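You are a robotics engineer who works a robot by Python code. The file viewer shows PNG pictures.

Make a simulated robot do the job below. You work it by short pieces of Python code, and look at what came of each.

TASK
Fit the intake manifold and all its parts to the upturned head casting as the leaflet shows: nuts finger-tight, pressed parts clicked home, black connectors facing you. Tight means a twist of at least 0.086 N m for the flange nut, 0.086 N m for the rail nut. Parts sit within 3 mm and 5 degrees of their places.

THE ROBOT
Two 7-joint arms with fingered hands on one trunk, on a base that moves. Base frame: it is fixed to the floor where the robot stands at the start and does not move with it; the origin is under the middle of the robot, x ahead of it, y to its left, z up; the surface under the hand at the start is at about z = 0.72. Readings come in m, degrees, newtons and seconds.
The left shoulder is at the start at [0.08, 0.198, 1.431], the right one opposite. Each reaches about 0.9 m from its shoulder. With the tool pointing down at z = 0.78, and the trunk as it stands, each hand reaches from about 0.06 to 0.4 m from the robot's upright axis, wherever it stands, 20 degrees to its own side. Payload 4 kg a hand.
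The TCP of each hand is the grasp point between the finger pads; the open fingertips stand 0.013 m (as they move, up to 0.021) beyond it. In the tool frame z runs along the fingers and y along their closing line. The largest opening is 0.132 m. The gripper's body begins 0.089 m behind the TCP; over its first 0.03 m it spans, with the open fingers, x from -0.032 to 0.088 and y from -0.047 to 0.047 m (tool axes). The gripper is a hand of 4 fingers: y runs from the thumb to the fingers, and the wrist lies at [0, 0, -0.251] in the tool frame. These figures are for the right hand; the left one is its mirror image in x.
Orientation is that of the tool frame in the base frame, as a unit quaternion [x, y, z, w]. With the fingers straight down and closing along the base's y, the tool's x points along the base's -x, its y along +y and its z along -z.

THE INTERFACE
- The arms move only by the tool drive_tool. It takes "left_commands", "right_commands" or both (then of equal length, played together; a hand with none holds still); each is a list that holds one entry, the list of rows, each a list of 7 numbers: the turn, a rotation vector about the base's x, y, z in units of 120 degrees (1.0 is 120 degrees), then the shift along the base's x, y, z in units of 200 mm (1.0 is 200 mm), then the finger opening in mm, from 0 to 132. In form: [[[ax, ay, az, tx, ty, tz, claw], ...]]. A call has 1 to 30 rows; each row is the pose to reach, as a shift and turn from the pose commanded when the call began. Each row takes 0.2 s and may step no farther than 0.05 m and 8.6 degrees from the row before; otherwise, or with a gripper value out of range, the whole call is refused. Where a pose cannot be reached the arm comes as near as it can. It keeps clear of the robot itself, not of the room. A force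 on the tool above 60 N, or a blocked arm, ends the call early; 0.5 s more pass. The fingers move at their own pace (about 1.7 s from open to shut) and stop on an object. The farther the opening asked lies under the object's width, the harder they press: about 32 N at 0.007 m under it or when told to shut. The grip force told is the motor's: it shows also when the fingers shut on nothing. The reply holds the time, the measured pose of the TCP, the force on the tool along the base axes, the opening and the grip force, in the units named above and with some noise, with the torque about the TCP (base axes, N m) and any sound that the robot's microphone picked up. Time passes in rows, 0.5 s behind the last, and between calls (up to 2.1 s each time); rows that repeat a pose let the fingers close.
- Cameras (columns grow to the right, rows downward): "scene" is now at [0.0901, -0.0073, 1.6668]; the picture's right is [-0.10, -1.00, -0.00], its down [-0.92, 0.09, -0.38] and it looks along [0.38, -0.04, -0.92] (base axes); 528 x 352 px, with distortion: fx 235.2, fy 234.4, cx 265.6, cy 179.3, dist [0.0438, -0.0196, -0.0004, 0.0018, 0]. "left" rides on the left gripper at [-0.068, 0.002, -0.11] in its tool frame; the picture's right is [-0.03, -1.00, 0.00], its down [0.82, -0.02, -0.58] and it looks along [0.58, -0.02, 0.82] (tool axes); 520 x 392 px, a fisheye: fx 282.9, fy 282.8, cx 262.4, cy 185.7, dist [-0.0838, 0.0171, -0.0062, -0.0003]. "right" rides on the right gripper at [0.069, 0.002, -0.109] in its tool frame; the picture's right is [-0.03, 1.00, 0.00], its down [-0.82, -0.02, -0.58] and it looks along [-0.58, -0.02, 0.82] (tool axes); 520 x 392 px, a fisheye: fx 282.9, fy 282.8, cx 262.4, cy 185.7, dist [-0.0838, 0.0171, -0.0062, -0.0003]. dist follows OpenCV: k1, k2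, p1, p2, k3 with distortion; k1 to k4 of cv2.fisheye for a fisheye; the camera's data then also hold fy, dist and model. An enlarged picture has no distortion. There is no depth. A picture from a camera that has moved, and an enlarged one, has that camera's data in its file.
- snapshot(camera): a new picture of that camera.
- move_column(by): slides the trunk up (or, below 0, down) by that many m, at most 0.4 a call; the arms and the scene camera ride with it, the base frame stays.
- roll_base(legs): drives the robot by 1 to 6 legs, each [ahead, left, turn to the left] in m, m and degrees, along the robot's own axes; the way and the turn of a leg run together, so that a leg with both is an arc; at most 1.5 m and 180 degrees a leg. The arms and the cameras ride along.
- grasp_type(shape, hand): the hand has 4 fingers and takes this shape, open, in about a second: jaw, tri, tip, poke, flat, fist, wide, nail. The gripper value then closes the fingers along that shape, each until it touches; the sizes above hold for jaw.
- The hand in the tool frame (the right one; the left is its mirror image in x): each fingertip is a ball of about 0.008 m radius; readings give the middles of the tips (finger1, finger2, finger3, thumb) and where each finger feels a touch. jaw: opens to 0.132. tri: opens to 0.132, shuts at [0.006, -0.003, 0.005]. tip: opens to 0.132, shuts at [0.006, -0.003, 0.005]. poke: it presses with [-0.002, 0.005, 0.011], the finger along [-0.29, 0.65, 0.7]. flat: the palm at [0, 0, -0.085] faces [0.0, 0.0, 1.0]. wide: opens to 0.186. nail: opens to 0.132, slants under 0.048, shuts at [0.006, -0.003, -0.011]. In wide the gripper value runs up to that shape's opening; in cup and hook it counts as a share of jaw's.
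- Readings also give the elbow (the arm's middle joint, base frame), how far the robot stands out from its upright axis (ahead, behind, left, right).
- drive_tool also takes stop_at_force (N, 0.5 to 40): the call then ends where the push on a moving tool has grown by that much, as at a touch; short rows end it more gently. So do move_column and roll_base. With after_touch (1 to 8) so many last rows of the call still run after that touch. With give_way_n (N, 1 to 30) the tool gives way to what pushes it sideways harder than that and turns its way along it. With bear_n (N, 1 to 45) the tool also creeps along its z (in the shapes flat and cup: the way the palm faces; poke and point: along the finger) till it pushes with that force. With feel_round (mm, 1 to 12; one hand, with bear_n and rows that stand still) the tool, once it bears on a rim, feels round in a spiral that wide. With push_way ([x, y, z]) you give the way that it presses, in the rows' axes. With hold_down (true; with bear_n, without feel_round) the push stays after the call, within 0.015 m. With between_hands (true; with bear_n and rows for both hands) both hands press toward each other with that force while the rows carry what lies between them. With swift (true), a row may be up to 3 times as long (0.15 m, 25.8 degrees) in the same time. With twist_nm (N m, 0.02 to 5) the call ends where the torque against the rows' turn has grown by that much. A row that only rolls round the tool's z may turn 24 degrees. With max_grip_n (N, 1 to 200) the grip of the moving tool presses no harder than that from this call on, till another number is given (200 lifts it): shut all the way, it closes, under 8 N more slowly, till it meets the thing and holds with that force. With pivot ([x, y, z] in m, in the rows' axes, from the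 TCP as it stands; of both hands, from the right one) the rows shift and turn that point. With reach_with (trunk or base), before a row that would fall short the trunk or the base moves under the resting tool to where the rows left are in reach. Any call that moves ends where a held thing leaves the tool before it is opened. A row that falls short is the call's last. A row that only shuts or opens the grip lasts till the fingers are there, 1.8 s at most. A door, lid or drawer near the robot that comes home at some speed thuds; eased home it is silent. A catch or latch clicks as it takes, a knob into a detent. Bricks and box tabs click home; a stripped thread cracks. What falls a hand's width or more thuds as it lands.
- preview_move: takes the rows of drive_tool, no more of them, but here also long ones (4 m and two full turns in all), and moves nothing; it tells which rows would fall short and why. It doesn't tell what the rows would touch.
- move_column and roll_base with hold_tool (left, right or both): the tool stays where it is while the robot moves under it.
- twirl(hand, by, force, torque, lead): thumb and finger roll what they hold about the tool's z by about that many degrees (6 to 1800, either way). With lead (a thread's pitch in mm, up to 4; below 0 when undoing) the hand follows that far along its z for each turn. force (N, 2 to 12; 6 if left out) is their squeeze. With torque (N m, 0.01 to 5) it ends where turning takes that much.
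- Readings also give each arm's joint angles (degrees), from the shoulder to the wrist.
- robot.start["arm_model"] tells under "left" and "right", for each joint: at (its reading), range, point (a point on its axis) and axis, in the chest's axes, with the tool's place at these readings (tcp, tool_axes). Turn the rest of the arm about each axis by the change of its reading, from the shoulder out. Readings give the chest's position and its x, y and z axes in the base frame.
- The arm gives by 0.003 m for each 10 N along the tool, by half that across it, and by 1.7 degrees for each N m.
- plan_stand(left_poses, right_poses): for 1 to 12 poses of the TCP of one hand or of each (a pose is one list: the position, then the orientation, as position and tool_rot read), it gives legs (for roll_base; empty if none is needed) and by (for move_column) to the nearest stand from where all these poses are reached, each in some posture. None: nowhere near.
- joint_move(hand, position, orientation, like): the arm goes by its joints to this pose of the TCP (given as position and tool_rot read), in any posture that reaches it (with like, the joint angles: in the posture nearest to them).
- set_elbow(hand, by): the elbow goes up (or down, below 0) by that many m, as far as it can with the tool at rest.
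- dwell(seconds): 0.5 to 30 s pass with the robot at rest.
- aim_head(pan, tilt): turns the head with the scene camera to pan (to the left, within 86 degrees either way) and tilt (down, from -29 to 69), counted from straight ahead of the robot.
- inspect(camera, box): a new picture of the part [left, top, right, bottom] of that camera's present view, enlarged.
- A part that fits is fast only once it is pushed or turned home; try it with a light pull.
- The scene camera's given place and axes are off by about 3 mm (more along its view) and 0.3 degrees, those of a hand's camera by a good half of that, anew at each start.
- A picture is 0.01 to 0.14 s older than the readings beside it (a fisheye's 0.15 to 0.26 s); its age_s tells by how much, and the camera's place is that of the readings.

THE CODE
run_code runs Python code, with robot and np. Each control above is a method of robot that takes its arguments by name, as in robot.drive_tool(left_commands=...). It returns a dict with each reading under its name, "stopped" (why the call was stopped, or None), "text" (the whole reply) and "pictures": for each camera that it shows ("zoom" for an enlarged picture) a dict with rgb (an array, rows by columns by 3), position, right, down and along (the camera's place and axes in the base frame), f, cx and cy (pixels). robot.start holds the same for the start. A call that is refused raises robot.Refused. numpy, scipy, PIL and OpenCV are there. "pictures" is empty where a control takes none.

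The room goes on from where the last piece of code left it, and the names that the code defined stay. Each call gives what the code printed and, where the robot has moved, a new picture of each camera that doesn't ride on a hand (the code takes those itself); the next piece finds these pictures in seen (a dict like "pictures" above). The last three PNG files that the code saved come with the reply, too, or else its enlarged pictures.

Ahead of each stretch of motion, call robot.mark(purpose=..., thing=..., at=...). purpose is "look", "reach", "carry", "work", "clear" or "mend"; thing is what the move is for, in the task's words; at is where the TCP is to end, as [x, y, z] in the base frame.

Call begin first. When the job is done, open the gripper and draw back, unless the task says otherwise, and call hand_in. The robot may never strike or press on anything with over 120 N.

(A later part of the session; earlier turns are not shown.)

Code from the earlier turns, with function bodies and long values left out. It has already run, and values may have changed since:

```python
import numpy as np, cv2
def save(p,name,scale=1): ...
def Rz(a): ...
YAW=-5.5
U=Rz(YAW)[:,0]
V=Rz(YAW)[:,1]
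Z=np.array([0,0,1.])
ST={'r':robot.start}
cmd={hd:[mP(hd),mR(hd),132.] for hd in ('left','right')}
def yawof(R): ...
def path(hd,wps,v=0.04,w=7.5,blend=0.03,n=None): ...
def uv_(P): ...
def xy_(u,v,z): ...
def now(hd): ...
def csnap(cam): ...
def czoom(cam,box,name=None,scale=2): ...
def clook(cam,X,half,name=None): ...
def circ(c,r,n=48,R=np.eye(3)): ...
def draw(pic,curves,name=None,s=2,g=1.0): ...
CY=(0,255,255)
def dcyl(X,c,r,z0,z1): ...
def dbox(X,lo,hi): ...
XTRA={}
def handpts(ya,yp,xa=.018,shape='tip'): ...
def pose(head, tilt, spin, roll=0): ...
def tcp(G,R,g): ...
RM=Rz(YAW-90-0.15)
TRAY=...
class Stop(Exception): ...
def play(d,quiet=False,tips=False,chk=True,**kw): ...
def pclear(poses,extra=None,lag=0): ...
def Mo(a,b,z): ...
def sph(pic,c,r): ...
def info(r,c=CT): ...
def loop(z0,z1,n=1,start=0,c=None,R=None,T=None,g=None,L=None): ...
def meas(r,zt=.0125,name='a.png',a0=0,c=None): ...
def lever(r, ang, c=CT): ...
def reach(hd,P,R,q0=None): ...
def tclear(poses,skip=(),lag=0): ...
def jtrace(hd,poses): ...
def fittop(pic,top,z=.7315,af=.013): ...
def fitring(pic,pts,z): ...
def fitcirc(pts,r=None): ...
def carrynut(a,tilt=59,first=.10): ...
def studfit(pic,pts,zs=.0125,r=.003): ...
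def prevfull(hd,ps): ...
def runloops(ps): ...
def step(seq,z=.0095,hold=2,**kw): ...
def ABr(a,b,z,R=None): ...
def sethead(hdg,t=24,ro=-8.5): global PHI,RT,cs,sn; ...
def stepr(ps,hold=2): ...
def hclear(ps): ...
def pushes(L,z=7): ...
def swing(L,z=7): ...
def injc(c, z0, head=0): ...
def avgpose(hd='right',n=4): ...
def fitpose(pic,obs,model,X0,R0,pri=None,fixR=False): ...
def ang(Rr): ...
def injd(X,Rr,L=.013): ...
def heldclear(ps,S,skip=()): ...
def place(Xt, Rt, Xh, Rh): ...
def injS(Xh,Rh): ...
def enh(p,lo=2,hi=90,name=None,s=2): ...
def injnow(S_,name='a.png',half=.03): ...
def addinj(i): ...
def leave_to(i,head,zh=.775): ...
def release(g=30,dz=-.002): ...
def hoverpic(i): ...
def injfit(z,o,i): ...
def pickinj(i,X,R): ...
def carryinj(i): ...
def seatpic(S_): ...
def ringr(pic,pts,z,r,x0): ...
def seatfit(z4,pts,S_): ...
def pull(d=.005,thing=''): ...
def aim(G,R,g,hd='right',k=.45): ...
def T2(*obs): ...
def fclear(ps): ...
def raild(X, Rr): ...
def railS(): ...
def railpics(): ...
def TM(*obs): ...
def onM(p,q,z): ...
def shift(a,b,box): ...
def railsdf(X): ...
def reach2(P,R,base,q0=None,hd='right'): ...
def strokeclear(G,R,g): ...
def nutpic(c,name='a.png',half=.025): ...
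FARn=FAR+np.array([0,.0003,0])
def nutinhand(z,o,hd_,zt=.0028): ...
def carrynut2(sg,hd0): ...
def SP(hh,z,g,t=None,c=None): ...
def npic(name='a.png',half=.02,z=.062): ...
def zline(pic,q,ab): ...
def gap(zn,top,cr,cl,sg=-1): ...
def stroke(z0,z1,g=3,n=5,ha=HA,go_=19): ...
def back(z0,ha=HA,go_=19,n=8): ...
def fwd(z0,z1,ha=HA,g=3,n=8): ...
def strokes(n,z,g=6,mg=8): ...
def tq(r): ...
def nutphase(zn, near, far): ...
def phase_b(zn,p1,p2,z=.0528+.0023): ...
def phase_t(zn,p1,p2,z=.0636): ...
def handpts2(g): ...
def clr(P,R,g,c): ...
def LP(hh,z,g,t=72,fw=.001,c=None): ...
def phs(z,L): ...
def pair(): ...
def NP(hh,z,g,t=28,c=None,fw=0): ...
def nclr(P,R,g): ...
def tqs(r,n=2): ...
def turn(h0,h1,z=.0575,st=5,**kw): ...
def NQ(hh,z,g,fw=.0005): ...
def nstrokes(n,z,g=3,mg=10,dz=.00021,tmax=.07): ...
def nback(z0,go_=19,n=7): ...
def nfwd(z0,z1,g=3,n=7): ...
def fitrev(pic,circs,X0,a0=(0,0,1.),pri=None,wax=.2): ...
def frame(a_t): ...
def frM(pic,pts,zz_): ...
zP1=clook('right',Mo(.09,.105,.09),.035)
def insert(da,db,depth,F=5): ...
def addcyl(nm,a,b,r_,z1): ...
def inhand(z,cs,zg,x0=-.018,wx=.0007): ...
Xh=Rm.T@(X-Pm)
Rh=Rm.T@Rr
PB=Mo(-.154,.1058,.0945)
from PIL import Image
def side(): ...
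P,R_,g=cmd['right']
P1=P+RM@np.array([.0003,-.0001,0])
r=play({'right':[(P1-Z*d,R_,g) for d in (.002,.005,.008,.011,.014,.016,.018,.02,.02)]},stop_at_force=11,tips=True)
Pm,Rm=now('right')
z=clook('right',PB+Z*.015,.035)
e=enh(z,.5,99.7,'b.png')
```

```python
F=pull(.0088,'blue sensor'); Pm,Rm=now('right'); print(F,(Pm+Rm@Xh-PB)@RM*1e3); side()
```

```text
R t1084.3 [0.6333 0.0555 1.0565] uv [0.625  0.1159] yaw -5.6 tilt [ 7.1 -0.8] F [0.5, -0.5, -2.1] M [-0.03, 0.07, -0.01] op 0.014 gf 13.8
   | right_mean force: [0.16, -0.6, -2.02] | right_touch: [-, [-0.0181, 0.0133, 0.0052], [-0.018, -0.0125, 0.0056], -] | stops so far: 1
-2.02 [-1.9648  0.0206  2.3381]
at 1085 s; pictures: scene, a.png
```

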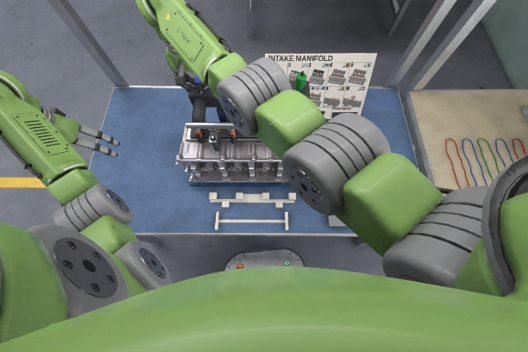

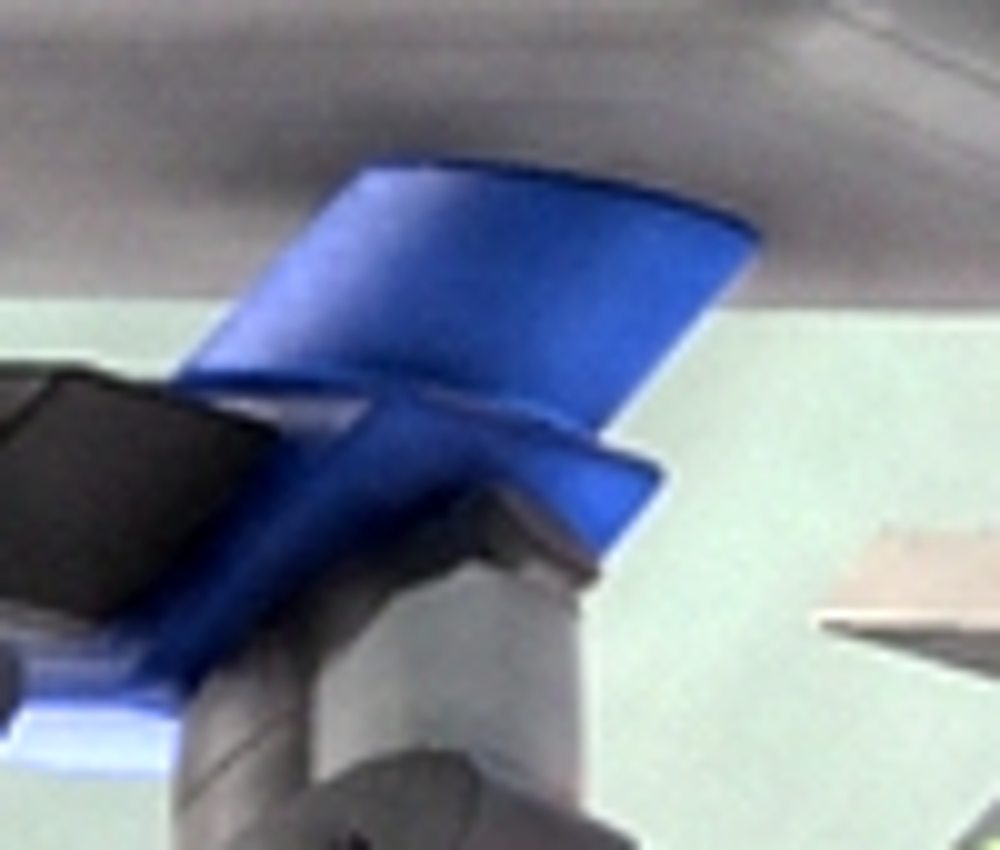

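```python
XTRA['blueb']=lambda W: dbox(W,(-.168,.078,.08),(-.141,.118,.113))
print(onM(zP1,(245,610),.0963),onM(zP1,(692,600),.0963),onM(zP1,(190,540),.0815),onM(zP1,(612,530),.0815))
addcyl('pin1',.0705,.1062,.0036,.0965); addcyl('pin2',.1105,.1062,.0036,.0965)
def capscan(a,skip,extra={}):
    X={k:v for k,v in XTRA.items() if k!=skip}; X.update(extra)
    for hd_ in (-90,-60,-45,-30,-15,0,15,30,45,60,90):
        R=pose(hd_,3,0); P=tcp(Mo(a,.1062,.0955),R,FARn)
        c=[(pclear([(P,R,g)],X)) for g in (10,26)]
        print(hd_,c,reach('right',P+Z*.03,R,[-8,33,44,39,115,154,38-hd_]))
print('pin2'); capscan(.1105,'pin2')
print('pin1 with cap2'); capscan(.0705,'pin1',{'cap2':lambda W: dcyl(W,(.1105,.1062),.0076,.08,.1025)})
print(np.round(handpts(.015,.015,-.018)*1e3)[:14])
```

```text
[109.9 106.6  96.3] [ 69.5 106.6  96.3] [109.7 107.3  81.5] [ 69.3 107.2  81.5]
pin2
-90 [(1.1, (0, 'pin2', 0)), (4.6, (0, 'plenum', 24))] (array([-11.,  40.,  34.,  38., 117., 147., 135.]), np.float64(0.0))
-60 [(-6.6, (0, 'pin1', 25)), (-10.1, (0, 'pin1', 24))] (array([-11.,  35.,  39.,  41., 116., 149., 104.]), np.float64(0.0))
-45 [(1.1, (0, 'pin2', 0)), (-2.6, (0, 'pin1', 25))] (array([-10.,  32.,  43.,  40., 117., 148.,  89.]), np.float64(0.0))
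-30 [(1.1, (0, 'pin2', 0)), (2.0, (0, 'greenb', 18))] (array([-10.,  30.,  42.,  44., 116., 150.,  72.]), np.float64(0.0))
-15 [(-5.8, (0, 'greenb', 18)), (-8.5, (0, 'greenb', 18))] (array([ -9.,  29.,  43.,  45., 116., 151.,  56.]), np.float64(0.0))
0 [(-10.9, (0, 'greenb', 18)), (-12.9, (0, 'greenb', 17))] (array([ -8.,  28.,  43.,  45., 117., 151.,  41.]), np.float64(0.0))
15 [(-8.2, (0, 'greenb', 18)), (-11.5, (0, 'greenb', 18))] (array([ -7.,  28.,  44.,  45., 118., 151.,  25.]), np.float64(0.0))
30 [(-10.3, (0, 'greenb', 42)), (-11.9, (0, 'greenb', 42))] (array([ -7.,  28.,  43.,  45., 118., 151.,  10.]), np.float64(0.0))
45 [(-21.2, (0, 'greenb', 41)), (-22.6, (0, 'greenb', 40))] (array([ -6.,  29.,  42.,  45., 120., 151.,  -5.]), np.float64(0.0))
60 [(-17.3, (0, 'greenb', 39)), (-16.4, (0, 'greenb', 37))] (array([ -5.,  31.,  41.,  44., 120., 150., -21.]), np.float64(0.0))
90 [(-4.4, (0, 'greenb', 24)), (1.7, (0, 'greenb', 24))] (array([ -4.,  36.,  38.,  41., 122., 149., -50.]), np.float64(0.0))
pin1 with cap2
-90 [(1.1, (0, 'pin1', 0)), (4.6, (0, 'plenum', 24))] (array([-14.,  45.,  29.,  37., 120., 144., 141.]), np.float64(0.0))
-60 [(1.1, (0, 'pin1', 0)), (-0.9, (0, 'spigot', 25))] (array([-15.,  39.,  32.,  41., 117., 147., 109.]), np.float64(0.0))
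-45 [(1.1, (0, 'pin1', 0)), (-0.6, (0, 'spigot', 26))] (array([-14.,  37.,  36.,  42., 117., 148.,  94.]), np.float64(0.0))
-30 [(1.1, (0, 'pin1', 0)), (4.6, (0, 'plenum', 24))] (array([-14.,  34.,  37.,  43., 117., 148.,  78.]), np.float64(0.0))
-15 [(1.1, (0, 'pin1', 0)), (-0.9, (0, 'cap2', 14))] (array([-13.,  33.,  38.,  44., 117., 149.,  62.]), np.float64(0.0))
0 [(1.1, (0, 'pin1', 0)), (-3.8, (0, 'cap2', 14))] (array([-12.,  32.,  39.,  45., 118., 149.,  46.]), np.float64(0.0))
15 [(1.1, (0, 'pin1', 0)), (-1.4, (0, 'cap2', 14))] (array([-12.,  31.,  40.,  45., 119., 149.,  31.]), np.float64(0.0))
30 [(1.1, (0, 'pin1', 0)), (1.4, (0, 'cap2', 38))] (array([-11.,  32.,  39.,  45., 120., 149.,  15.]), np.float64(0.0))
45 [(-5.4, (0, 'cap2', 38)), (-7.7, (0, 'cap2', 38))] (array([-10.,  33.,  38.,  45., 121., 149.,  -0.]), np.float64(0.0))
60 [(-12.6, (0, 'cap2', 37)), (-13.7, (0, 'cap2', 36))] (array([ -9.,  34.,  37.,  44., 122., 149., -15.]), np.float64(0.0))
90 [(-2.4, (0, 'cap2', 24)), (4.6, (0, 'plenum', 24))] (array([ -8.,  39.,  33.,  42., 123., 148., -45.]), np.float64(0.0))
[[-18.  15.   5.   8.]
 [-18.  19.   0.   8.]
 [-18.  23.  -4.   8.]
 [-18.  26.  -9.   9.]
 [-18.  30. -13.   9.]
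 [-18.  34. -21.   9.]
 [-18.  37. -29.  10.]
 [-18.  41. -36.  10.]
 [-18.  44. -44.  10.]
 [-18.  40. -56.  10.]
 [-18.  37. -68.  10.]
 [-18.  33. -80.  11.]
 [-18. -15.   5.   8.]
 [-18. -19.   0.   8.]]
at 1085 s; pictures: none, as the robot has not moved
```

```python
addcyl('pin1',.0697,.1064,.0036,.0965); addcyl('pin2',.110,.1064,.0036,.0965)
for hd_ in (-30,-33,-36,-39):
    R=pose(hd_,2,0); X={k:v for k,v in XTRA.items() if k!='pin2'}; print(hd_,[pclear([(tcp(Mo(.110,.1064,zz_),R,FARn),R,g)],X) for g,zz_ in ((10,.0955),(22,.0955),(22,.11),(22,.125))])
P,R_,g=cmd['right']; P=P-Z*.0015
C0=xy_(.4931,-.3738,.7335); Rc0=pose(0,2,0)
pre=[(P,R_,g),(P,R_,38),(P+Z*.010,R_,40),(P+Z*.026-U*.004,R_,40)]
hov=tcp(C0+Z*.028,Rc0,FARn)
sv=list(cmd['right']); cmd['right']=list(pre[-1])
wps=[(P+Z*.05-V*.015-U*.02,pose(0,12,0),38),(xy_(.555,-.03,1.135),pose(0,21,0),34),(xy_(.48,-.24,1.11),pose(0,27,0),30),(xy_(.45,-.375,.98),pose(0,17,0),28),(hov+Z*.06,Rc0,28),(hov,Rc0,28)]
ps=path('right',wps,v=.045,blend=.05); cmd['right']=sv
allp=pre+ps
print(len(allp),pclear(allp[2:],XTRA),pclear(allp[6:],XTRA),min(fclear(allp)),tclear(allp)); print(np.round(jtrace('right',allp)[::3]))
assert pclear(allp[6:],XTRA)[0]>15 and min(fclear(allp))>15
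robot.mark(purpose='clear',thing='blue sensor',at=pre[-1][0].tolist())
r=play({'right':pre[:2]},quiet=True); print(r['right_force'],r['right_opening'])
robot.mark(purpose='reach',thing='first yellow cap',at=tcp(C0,Rc0,FARn).tolist())
r=play({'right':allp[2:]+[allp[-1]]*2})
print(cmd['right'][0]-now('right')[0])
z=clook('right',C0-Z*.003,.025); enh(z,.5,99.8,'a.png')
zs=clook('scene',Mo(-.12,.105,.1),.06); enh(zs,.5,99.5,'b.png')
```

```text
-30 [(1.1, (0, 'pin2', 0)), (1.7, (0, 'greenb', 18)), (2.8, (0, 'greenb', 17)), (6.2, (0, 'greenb', 15))]
-33 [(1.1, (0, 'pin2', 0)), (3.8, (0, 'greenb', 18)), (4.7, (0, 'greenb', 17)), (7.5, (0, 'greenb', 15))]
-36 [(1.1, (0, 'pin2', 0)), (4.4, (0, 'pin1', 26)), (6.5, (0, 'greenb', 17)), (8.9, (0, 'greenb', 15))]
-39 [(1.1, (0, 'pin2', 0)), (2.6, (0, 'pin1', 25)), (8.4, (0, 'greenb', 16)), (10.3, (0, 'greenb', 15))]
24 (6.8, (0, 'blueb', 12)) (27.3, (9, 'rail', 0)) 42.2 (17.3, 23, 'capA')
[[-33.  71.  -4.  30. 139. 111.  92.   0.]
 [-33.  69.   0.  33. 135. 119.  87.   0.]
 [-31.  31.  32.  65. 105. 152.  57.   0.]
 [-23.   0.  57.  81.  97. 160.  40.   0.]
 [ -8. -17.  55. 104. 104. 159.  29.   0.]
 [ 12. -20.  43. 112. 123. 148.  25.   0.]
 [ 22. -17.  34. 100. 136. 132.  26.   0.]
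 [ 20.  -4.  23.  76. 143. 114.  38.   0.]]
[0.2, 0.9, -0.1] 0.0391
R t1091.6 [ 0.4363 -0.4187  0.7657] uv [ 0.4745 -0.375 ] yaw -5.3 tilt [ 1.8 -0.2] F [0.0, 0.1, 0.4] M [0.02, -0.02, 0.0] op 0.0279 gf 0.0
   | right_mean force: [-0.08, 0.09, -0.31] | stops so far: 1
[0.0006 0.0008 0.0002]
at 1092 s; pictures: scene, a.png, b.png
```

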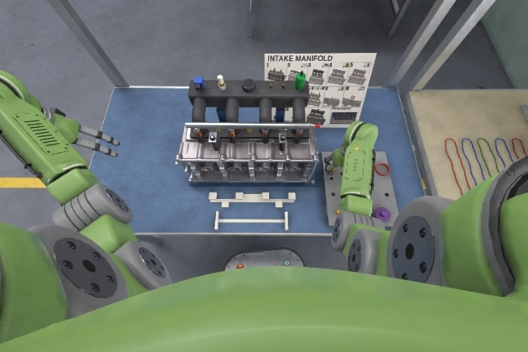

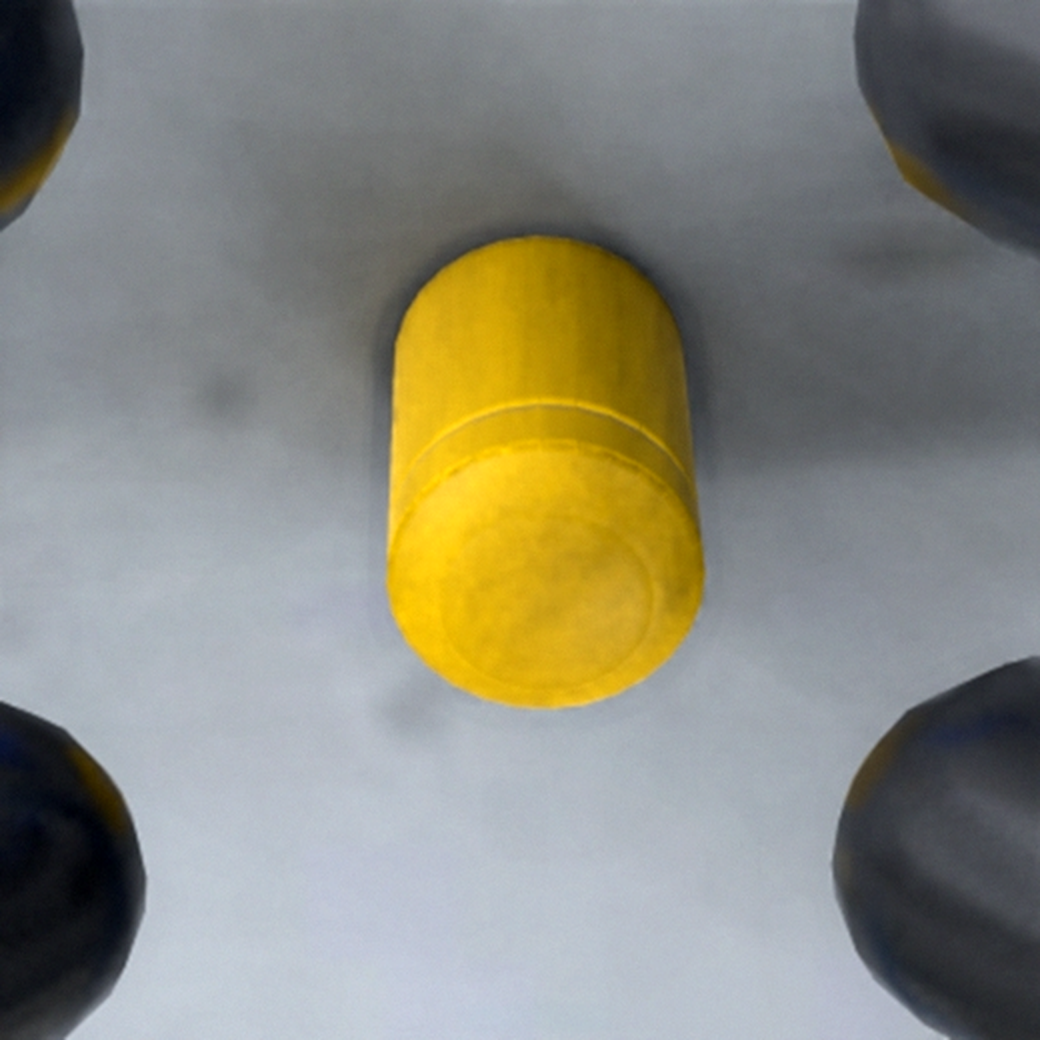

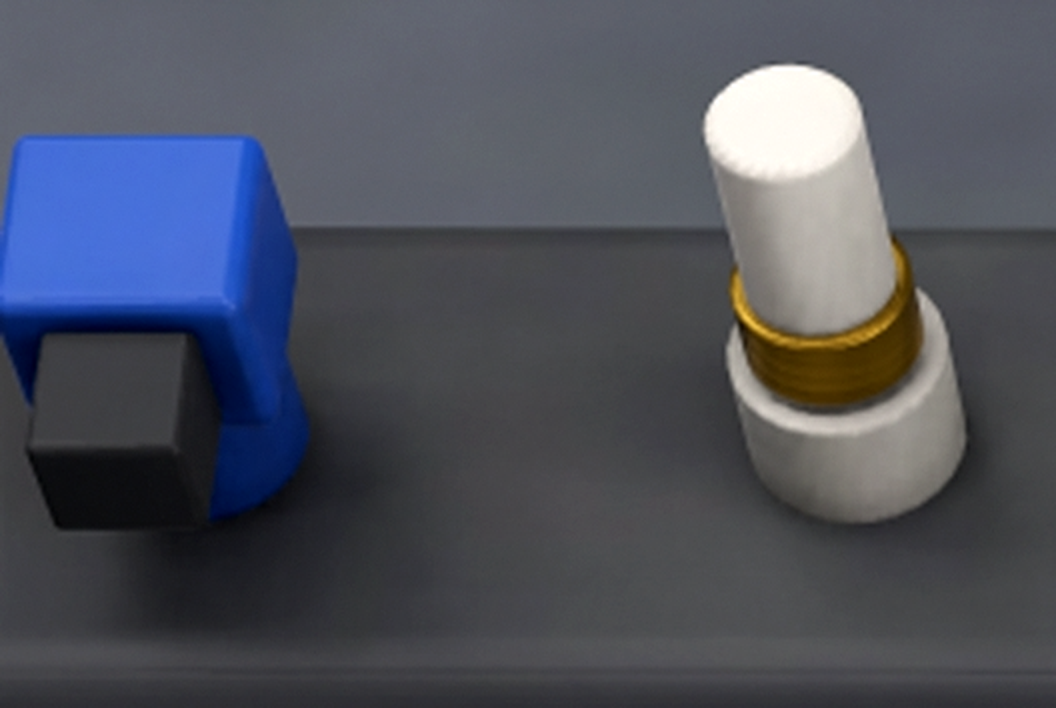

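```python
cb=[(396,345),(415,295),(455,260),(500,241),(540,235),(590,243),(635,268),(668,305),(683,350)]
ct=[(388,575),(402,520),(440,477),(490,448),(545,438),(605,448),(655,478),(690,520),(704,575),(690,632),(650,678),(595,703),(545,709),(490,700),(440,675),(402,630)]
c,r_,e=fitring(z,cb,.720); print(c,r_,e)
for zz_ in (.738,.739,.740): print(fitring(z,ct,zz_))
def godown(G,R,g,g0=None,k=.6,F=3):
    Pg,Rg2=aim(G,R,FARn,k=k); P0=cmd['right'][0]
    ps=[(P0+(Pg-P0)*x,Rg2,g) for x in (.3,.6,.85,.97,1,1,1)]
    r=play({'right':ps},tips=True); Pm,Rm=now('right'); print(uv_(Pm+Rm@FARn)); return Pg,Rg2,r
C0=xy_(c[0],c[1],.7335)
Pg,Rg2,r=godown(C0,Rc0,27); Pm,Rm=now('right')
z=clook('right',C0,.025); e=enh(z,.5,99.8); draw(e,[(sph(z,Pm+Rm@(np.array(t)+[0,.0007,0]),.008),CY) for t in r['right_fingertips']]+[(circ(Pm+Rm@FARn,.0076),CY)],'a.png')
```

```text
[ 0.4926 -0.3732  0.72  ] 0.007502690745097702 1.9862965672533955e-05
(array([ 0.4939, -0.373 ,  0.738 ]), np.float64(0.007677882593234041), np.float64(3.724690174360329e-05))
(array([ 0.4933, -0.373 ,  0.739 ]), np.float64(0.007620982867189572), np.float64(3.7474613458543526e-05))
(array([ 0.4926, -0.3731,  0.74  ]), np.float64(0.007564062539454654), np.float64(3.7715973529801276e-05))
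R t1093.2 [ 0.4367 -0.4169  0.7368] uv [ 0.4747 -0.3731] yaw -5.2 tilt [ 2.  -0.2] F [-0.3, -0.4, -0.4] M [0.04, -0.04, 0.04] op 0.0272 gf 0.0
   tips [[0.0178, 0.0221, 0.0057], [-0.0185, 0.0208, 0.0044], [-0.0181, -0.0216, 0.0044], [0.0191, -0.0223, 0.0044]]
   | right_mean force: [-0.02, 0.0, 0.23] | stops so far: 1
[ 0.4928 -0.3727  0.7324]
at 1093 s; pictures: scene, a.png
```

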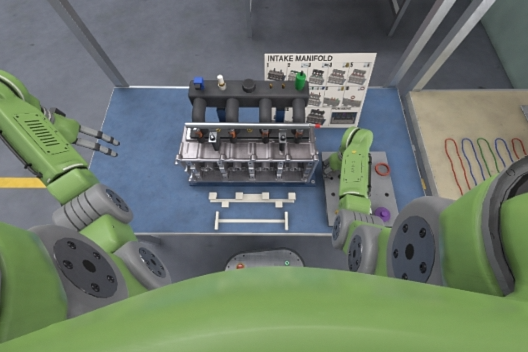

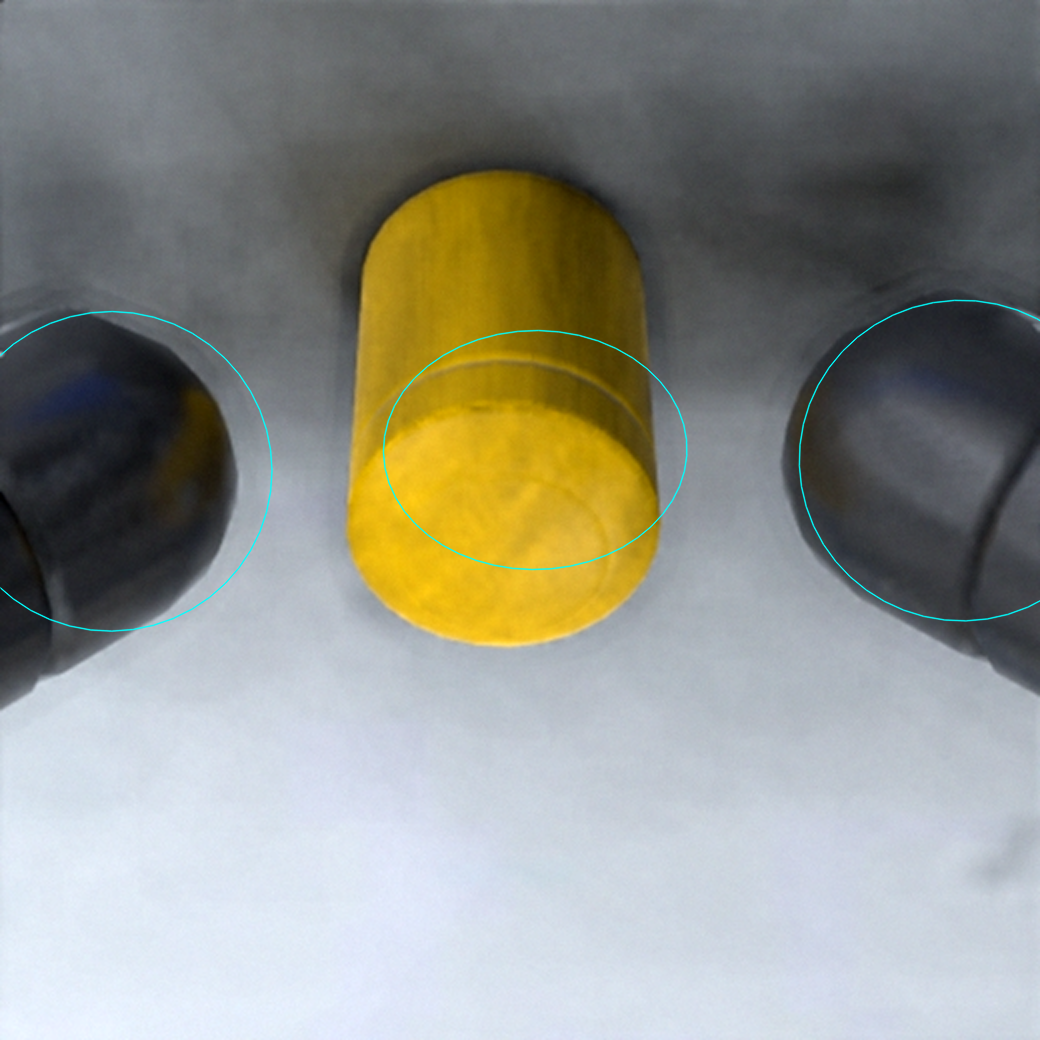

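```python
Pg=Pg-U*.0013-V*.0002
def shut(ps,**kw):
    try: r=play({'right':ps},tips=True,**kw)
    except Stop as e: r=ST['r']; print('stop:',e)
    return r
r=shut([(Pg,Rg2,25),(Pg+Z*.0001,Rg2,21),(Pg,Rg2,0)],max_grip_n=10)
Pg,Rg2,_=cmd['right']
robot.mark(purpose='carry',thing='first yellow cap',at=tcp(Mo(.11,.1064,.0955),pose(-35,2,0),FARn).tolist())
r=play({'right':[(Pg+Z*x,Rg2,0) for x in (0.0005,.004,.012,.024,.04,.05,.05)]},tips=True)
Pm,Rm=now('right'); z=clook('right',Pm+Rm@FARn-Z*.005,.025); enh(z,.5,99.8,'a.png')
```

```text
R t1095.5 [ 0.4349 -0.4167  0.7374] uv [ 0.4728 -0.3731] yaw -5.2 tilt [ 1.9 -0.1] F [-0.1, -0.4, 0.7] M [-0.02, 0.03, -0.01] op 0.0 gf 10.3
   tips [[0.0175, 0.007, 0.0058], [-0.0178, 0.0136, 0.0051], [-0.018, -0.0125, 0.0048], [0.0188, -0.006, 0.0053]]
   | right_touch: [-, [-0.0188, 0.0071, 0.005], [-0.0175, -0.0063, 0.0051], -] | stops so far: 1
R t1097.3 [ 0.4374 -0.4172  0.7875] uv [ 0.4754 -0.3733] yaw -5.7 tilt [ 2.  -0.2] F [0.5, -0.1, 0.2] M [0.01, -0.01, -0.04] op 0.0008 gf 10.3
   tips [[0.0185, 0.0064, 0.0052], [-0.0179, 0.0127, 0.0044], [-0.0184, -0.0119, 0.0041], [0.0194, -0.0049, 0.0055]]
   | right_touch: [-, [-0.019, 0.007, 0.0039], [-0.0178, -0.0069, 0.0043], -] | stops so far: 1
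at 1097 s; pictures: scene, a.png
```

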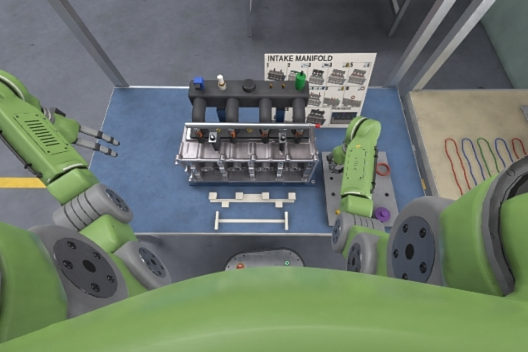

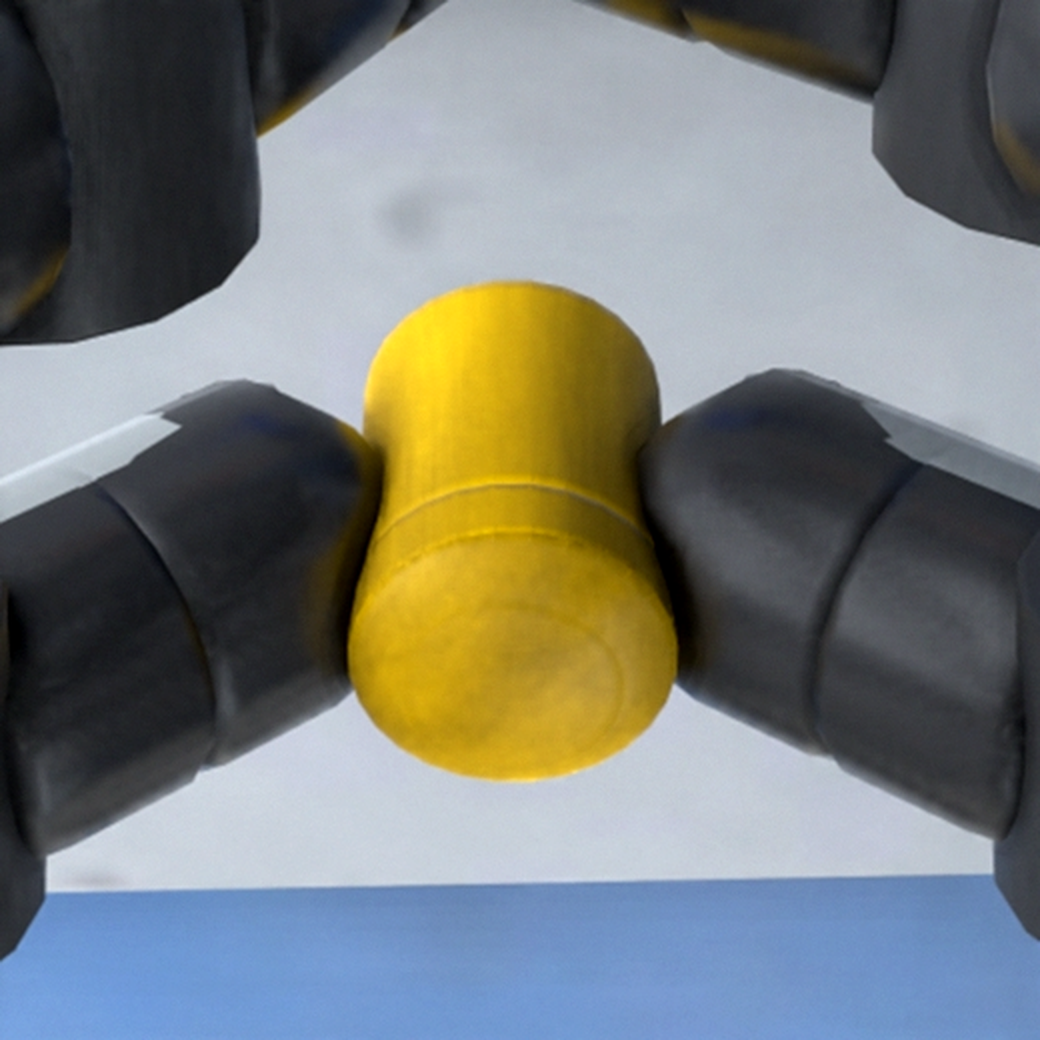

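```python
cC=[(.0075,0,[(365,395),(385,340),(425,303),(470,285),(515,280),(565,289),(610,313),(645,352),(660,400)]),(.00755,.020,[(348,650),(365,597),(405,560),(460,537),(515,531),(570,540),(625,565),(662,605),(677,655),(660,712),(620,752),(570,775),(515,781),(455,774),(400,747),(362,705)])]
Xh,Rh=inhand(z,cC,.0135)
TRAY.pop('capA')
PC=Mo(.110,.1064,.0815)
def capcarry(PC,hd_,hov=.021):
    Pt,Rt=place(PC,Rz(YAW+hd_),Xh,Rh)
    P,Rc_,g=cmd['right']; u0,v0,_=uv_(P); h0=yawof(Rc_)-YAW
    wps=[(P+Z*.06,Rc_),(xy_(max(u0,.42)+.01,v0-.005,.985),pose(h0*.8+hd_*.2,17,0)),(xy_(.54,-.285,1.13),pose(h0*.4+hd_*.6,21,0)),(Pt+Z*.085-U*.02-V*.02,pose(hd_,8,0)),(Pt+Z*.05,Rt),(Pt+Z*hov,Rt)]
    ps=path('right',wps,v=.042,blend=.03); S=np.array([(*(Xh+Rh[:,2]*zz_),.009) for zz_ in (.005,.015)])
    c=(pclear(ps,XTRA),heldclear(ps,S),min(fclear(ps)),min(min(XTRA[k]((S[:,:3]@R_.T+P_-Mo(0,0,0))@RM)-S[:,3]) for k in XTRA if 'pin' not in k for P_,R_,_ in ps)); print(len(ps),c); print(np.round(jtrace('right',ps+[(Pt,Rt,0)])[::2])); print(prevfull('right',ps+[(Pt,Rt,g)])[:300])
    return ps,Pt,Rt
ps,Pt,Rt=capcarry(PC,-35)
```

```text
base in tool [-0.0181 -0.0006  0.0159] axis [-0.0382 -0.0044 -0.9993] grip height 0.0114 at grip [-0.0185 -0.0006  0.0045] world lean [ 0.1346 -0.2553] 0.048
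16 ((9.4, (15, 'pin2', 12)), (2.0, 15, 'pin2'), np.float64(46.2), np.float64(0.022815378454847657))
[[ 19.  -1.  17.  80. 142. 115.  38.   0.]
 [ 20.  -6.  25.  92. 134. 130.  31.   0.]
 [ 20. -11.  32. 102. 130. 138.  30.   0.]
 [ 13.  -8.  40. 102. 112. 155.  28.   0.]
 [  4. -10.  61.  86.  99. 163.  32.   0.]
 [ -4.  -2.  72.  62.  96. 163.  46.   0.]
 [-10.  19.  61.  44.  99. 163.  62.   0.]
 [-10.  33.  39.  44. 114. 153.  75.   0.]
 [-10.  33.  32.  48. 119. 146.  81.   0.]]
every row is in reach
right fingertips at the last pose, as now bent (base frame): [[0.606, -0.182, 1.035], [0.638, -0.2, 1.037], [0.622, -0.219, 1.037], [0.598, -0.19, 1.035]]
at 1097 s; pictures: scene
```

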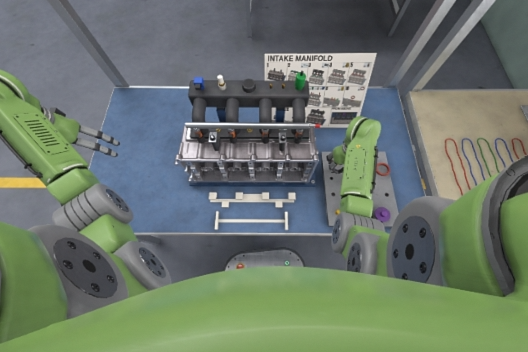

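```python
def capcarry(PC,hd_,hov=.0215):
    Pt,Rt=place(PC,Rz(YAW+hd_),Xh,Rh)
    P,Rc_,g=cmd['right']; u0,v0,_=uv_(P); h0=yawof(Rc_)-YAW
    wps=[(P+Z*.06,Rc_),(xy_(max(u0,.42),v0-.005,.99),pose(h0*.8+hd_*.2,19,0)),(xy_(.505,-.255,1.11),pose(h0*.4+hd_*.6,25,0)),(Pt+Z*.062-U*.045-V*.005,pose(hd_*.9,14,0)),(Pt+Z*.035-U*.005,pose(hd_,4,0)),(Pt+Z*hov,Rt)]
    ps=path('right',wps,v=.04,blend=.03); S=np.array([(*(Xh+Rh[:,2]*zz_),.009) for zz_ in (.005,.015)])
    c=(pclear(ps,XTRA),pclear(ps[:-2],XTRA),heldclear(ps[:-2],S),min(fclear(ps)),min(min(XTRA[k]((S[:,:3]@R_.T+P_-Mo(0,0,0))@RM)-S[:,3]) for k in XTRA if 'pin' not in k for P_,R_,_ in ps)); print(len(ps),c); print(np.round(jtrace('right',ps+[(Pt,Rt,0)])[:,5]))
    assert c[0][0]>5 and c[3]>15 and c[4]>.012
    return ps,Pt,Rt
ps,Pt,Rt=capcarry(PC,-35)
r=play({'right':ps+[ps[-1]]*2},tips=True); print(r['right_joint angles'],cmd['right'][0]-now('right')[0])
Pm,Rm=now('right'); print((Pm+Rm@Xh-Mo(0,0,0))@RM*1e3)
z=clook('right',PC+Z*.018,.025); e=enh(z,.5,99.8); draw(e,[(circ(PC+Z*.0148,.0035),CY),(circ(PC,.0035),CY)],'a.png')
zs=clook('scene',PC+Z*.018,.035); enh(zs,.5,99.8,'b.png')
```

```text
17 ((9.6, (16, 'greenb', 17)), (28.5, (14, 'greenb', 12)), (28.9, 14, 'greenb'), np.float64(46.2), np.float64(0.026055701462467086))
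[115. 124. 129. 132. 135. 137. 143. 148. 156. 161. 163. 163. 162. 163. 162. 158. 156. 149.]
R t1101.9 [ 0.615  -0.1996  1.0618] uv [ 0.6313 -0.1398] yaw -40.3 tilt [ 1.6 -1.6] F [0.0, 0.6, -0.3] M [0.01, 0.02, -0.02] op 0.0009 gf 10.0
   tips [[0.0185, 0.0064, 0.0052], [-0.0179, 0.0127, 0.0044], [-0.0184, -0.0119, 0.0041], [0.0194, -0.0049, 0.0055]]
   | right_mean force: [0.18, 0.06, -0.14] | right_touch: [-, [-0.0192, 0.007, 0.0036], [-0.0189, -0.0073, 0.004], -] | stops so far: 1
[-10.3, 36.6, 24.8, 56.8, 108.2, 159.1, 69.8] [-0.0008  0.0003  0.0007]
[110.1718 107.3226 102.3136]
at 1102 s; pictures: scene, a.png, b.png
```

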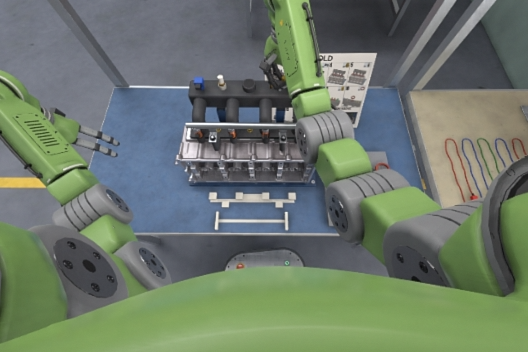

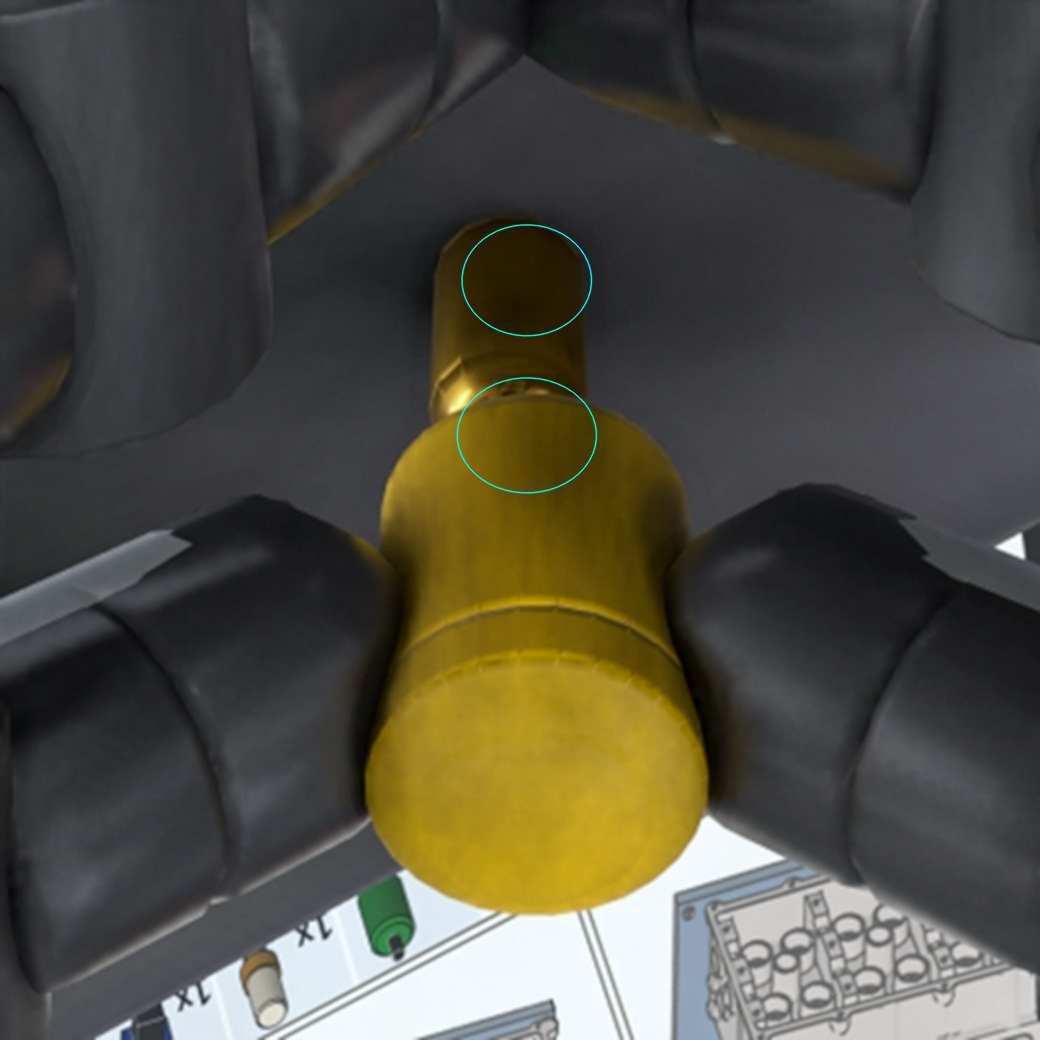

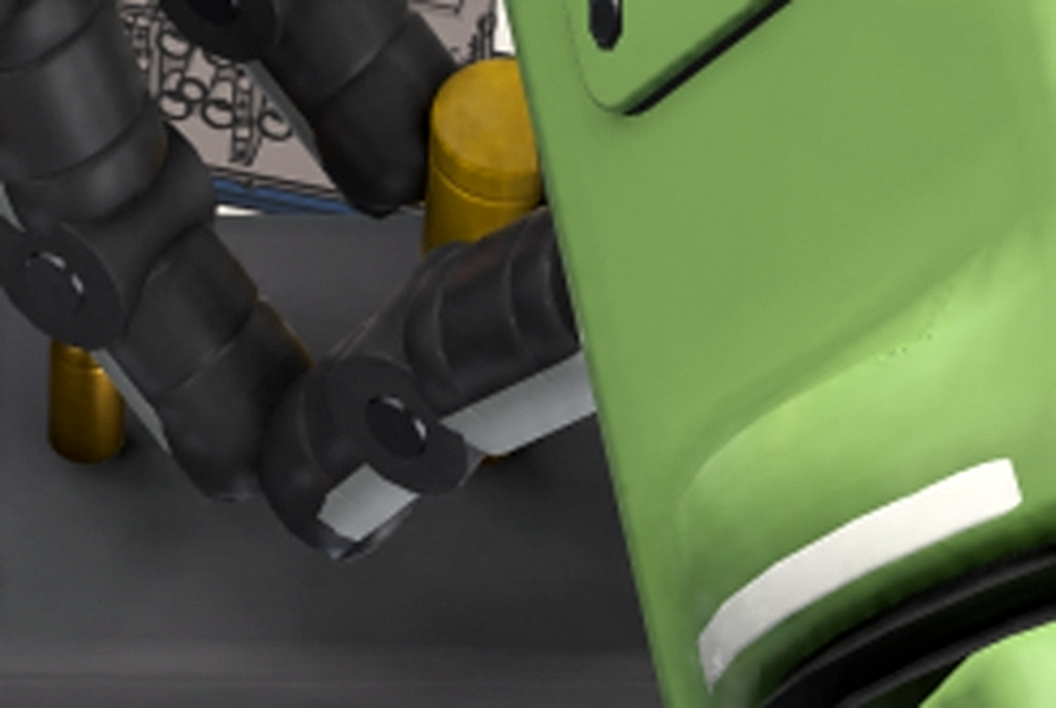

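```python
pb=[(436,265),(450,240),(480,220),(510,215),(545,223),(570,243),(583,270)]
print(frM(z,pb,.0815)); c2,e=ringr(z,pb,Mo(0,0,.0815)[2],.004,PC); print((c2-Mo(0,0,0))@RM*1e3)
cC=[(.0075,0,[(382,520),(395,470),(430,430),(480,403),(530,394),(585,402),(635,425),(675,470),(688,520)]),(.00755,.020,[(366,780),(385,720),(425,680),(480,657),(537,650),(595,658),(650,685),(692,728),(708,785),(690,845),(645,888),(590,909),(537,914),(480,906),(420,880),(382,838)])]
Xh2,Rh2=inhand(z,cC,.0115); print((Pm+Rm@Xh2-Mo(0,0,0))@RM*1e3); dC=(c2-(Pm+Rm@Xh2))@RM; print(dC*1e3)
```

```text
(array([110.7, 105.8,  81.5]), np.float64(4.03), np.float64(0.01))
[110.7105 105.789   81.5   ]
base in tool [-0.0184 -0.0005  0.016 ] axis [-0.0239 -0.002  -0.9997] grip height 0.0115 at grip [-0.0186 -0.0006  0.0045] world lean [-0.7087  0.5233] 0.056
[110.312  107.5795 102.2589]
[  0.3985  -1.7904 -20.7589]
at 1102 s; pictures: none, as the robot has not moved
```

```python
P,R_,g=cmd['right']; P1=P+RM@np.array([.0004,-.0016,0])
robot.mark(purpose='work',thing='first yellow cap',at=(P1-Z*.021).tolist())
r=play({'right':[(P1-Z*d,R_,g) for d in (.001,.003,.006,.009,.013,.017,.02,.023,.026,.026)]},stop_at_force=9,tips=True); Pm,Rm=now('right'); print((Pm+Rm@Xh2-Mo(0,0,0))@RM*1e3)
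z=clook('right',PC+Z*.012,.025); e=enh(z,.5,99.8,'a.png')
```

```text
R t1104.7 [ 0.6227 -0.2023  1.0428] uv [ 0.6392 -0.1417] yaw -40.2 tilt [ 2.1 -1.9] F [14.9, -4.6, 7.2] M [-0.03, 0.04, 0.17] op 0.0004 gf 10.4
   tips [[0.0181, 0.0025, 0.0036], [-0.0173, 0.0103, 0.0022], [-0.0178, -0.0003, -0.0002], [0.0191, -0.0061, 0.0045]]
   | stops so far: 1
[112.2352 115.6757  83.4374]
at 1105 s; pictures: scene, a.png
```

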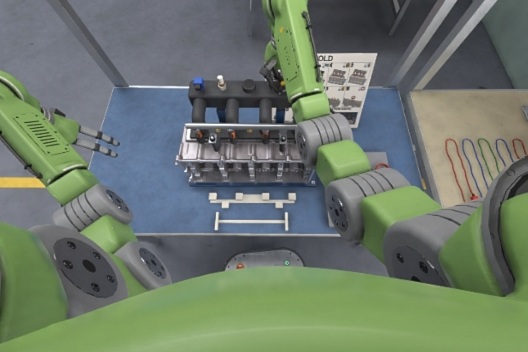

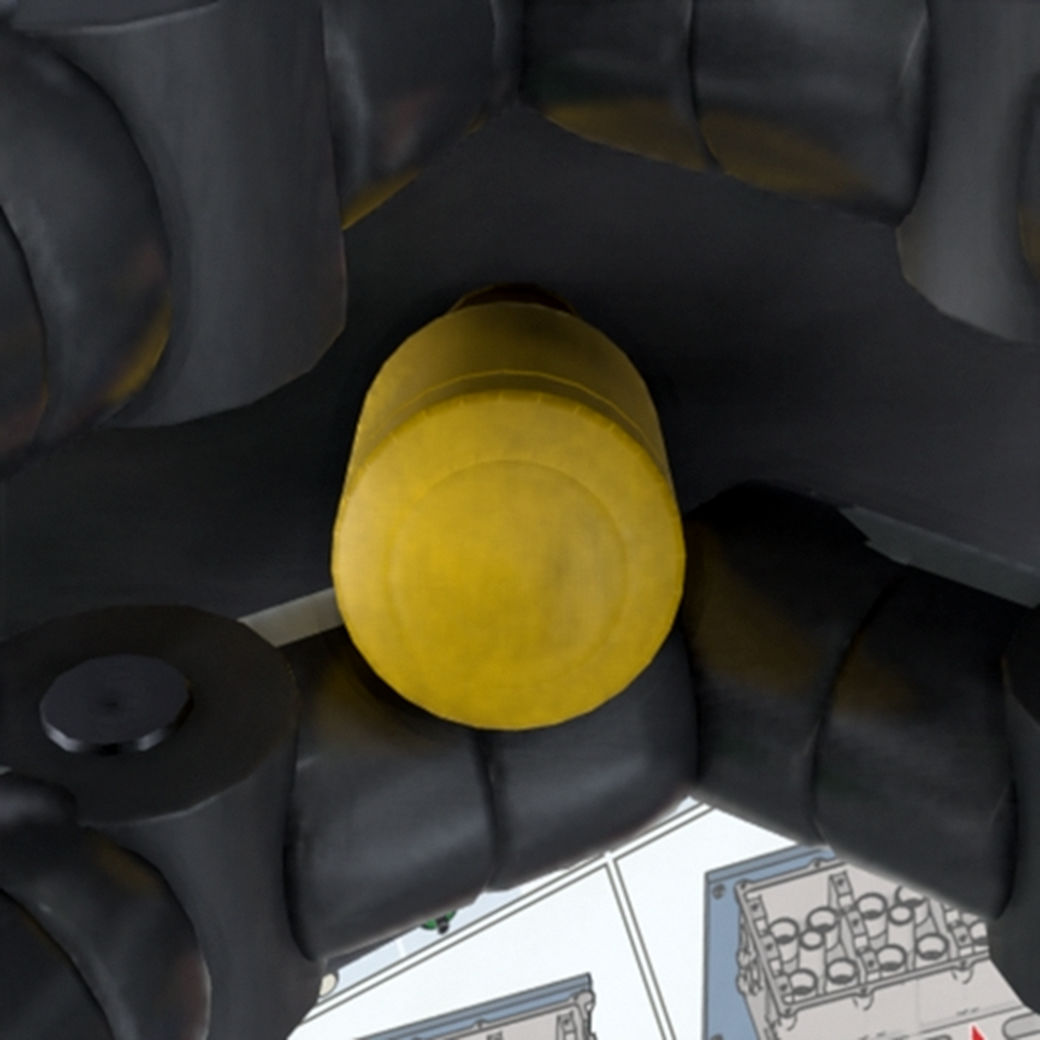

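```python
cC=[(.0075,0,[(362,405),(385,365),(420,328),(460,308),(510,300),(570,312),(610,340),(640,375),(657,415)]),(.00755,.020,[(332,560),(348,485),(385,435),(440,403),(505,390),(570,400),(630,435),(670,490),(685,555),(672,625),(635,680),(575,717),(510,730),(445,720),(385,685),(345,625)])]
for w in (.2,1):
    X,a,e=fitrev(z,cC,PC+Z*.008,a0=(-.2,.2,1),wax=w); print((X-Mo(0,0,0))@RM*1e3,np.degrees(np.arcsin(a@Rz(YAW-35)))[:2],e,(X+a*.02-Mo(0,0,0))@RM*1e3)
print((cmd['right'][0]-Pm)@RM*1e3,r['right_joint angles'])
zs=clook('scene',PC+Z*.018,.035); enh(zs,.5,99.8,'b.png')
save(enh(csnap('right'),.5,99.5),'a.png',2)
```

```text
[110.4997 105.2449  92.6348] [-21.9276   1.9083] 0.04 [105.6853  99.4963 111.1759]
[110.4988 105.2437  92.6388] [-21.933    1.9089] 0.04 [105.6832  99.4938 111.1793]
[ -1.7254 -10.3758  -6.2695] [-10.3, 37.3, 20.5, 58.6, 114.2, 151.8, 76.0]
at 1105 s; pictures: b.png, a.png
```

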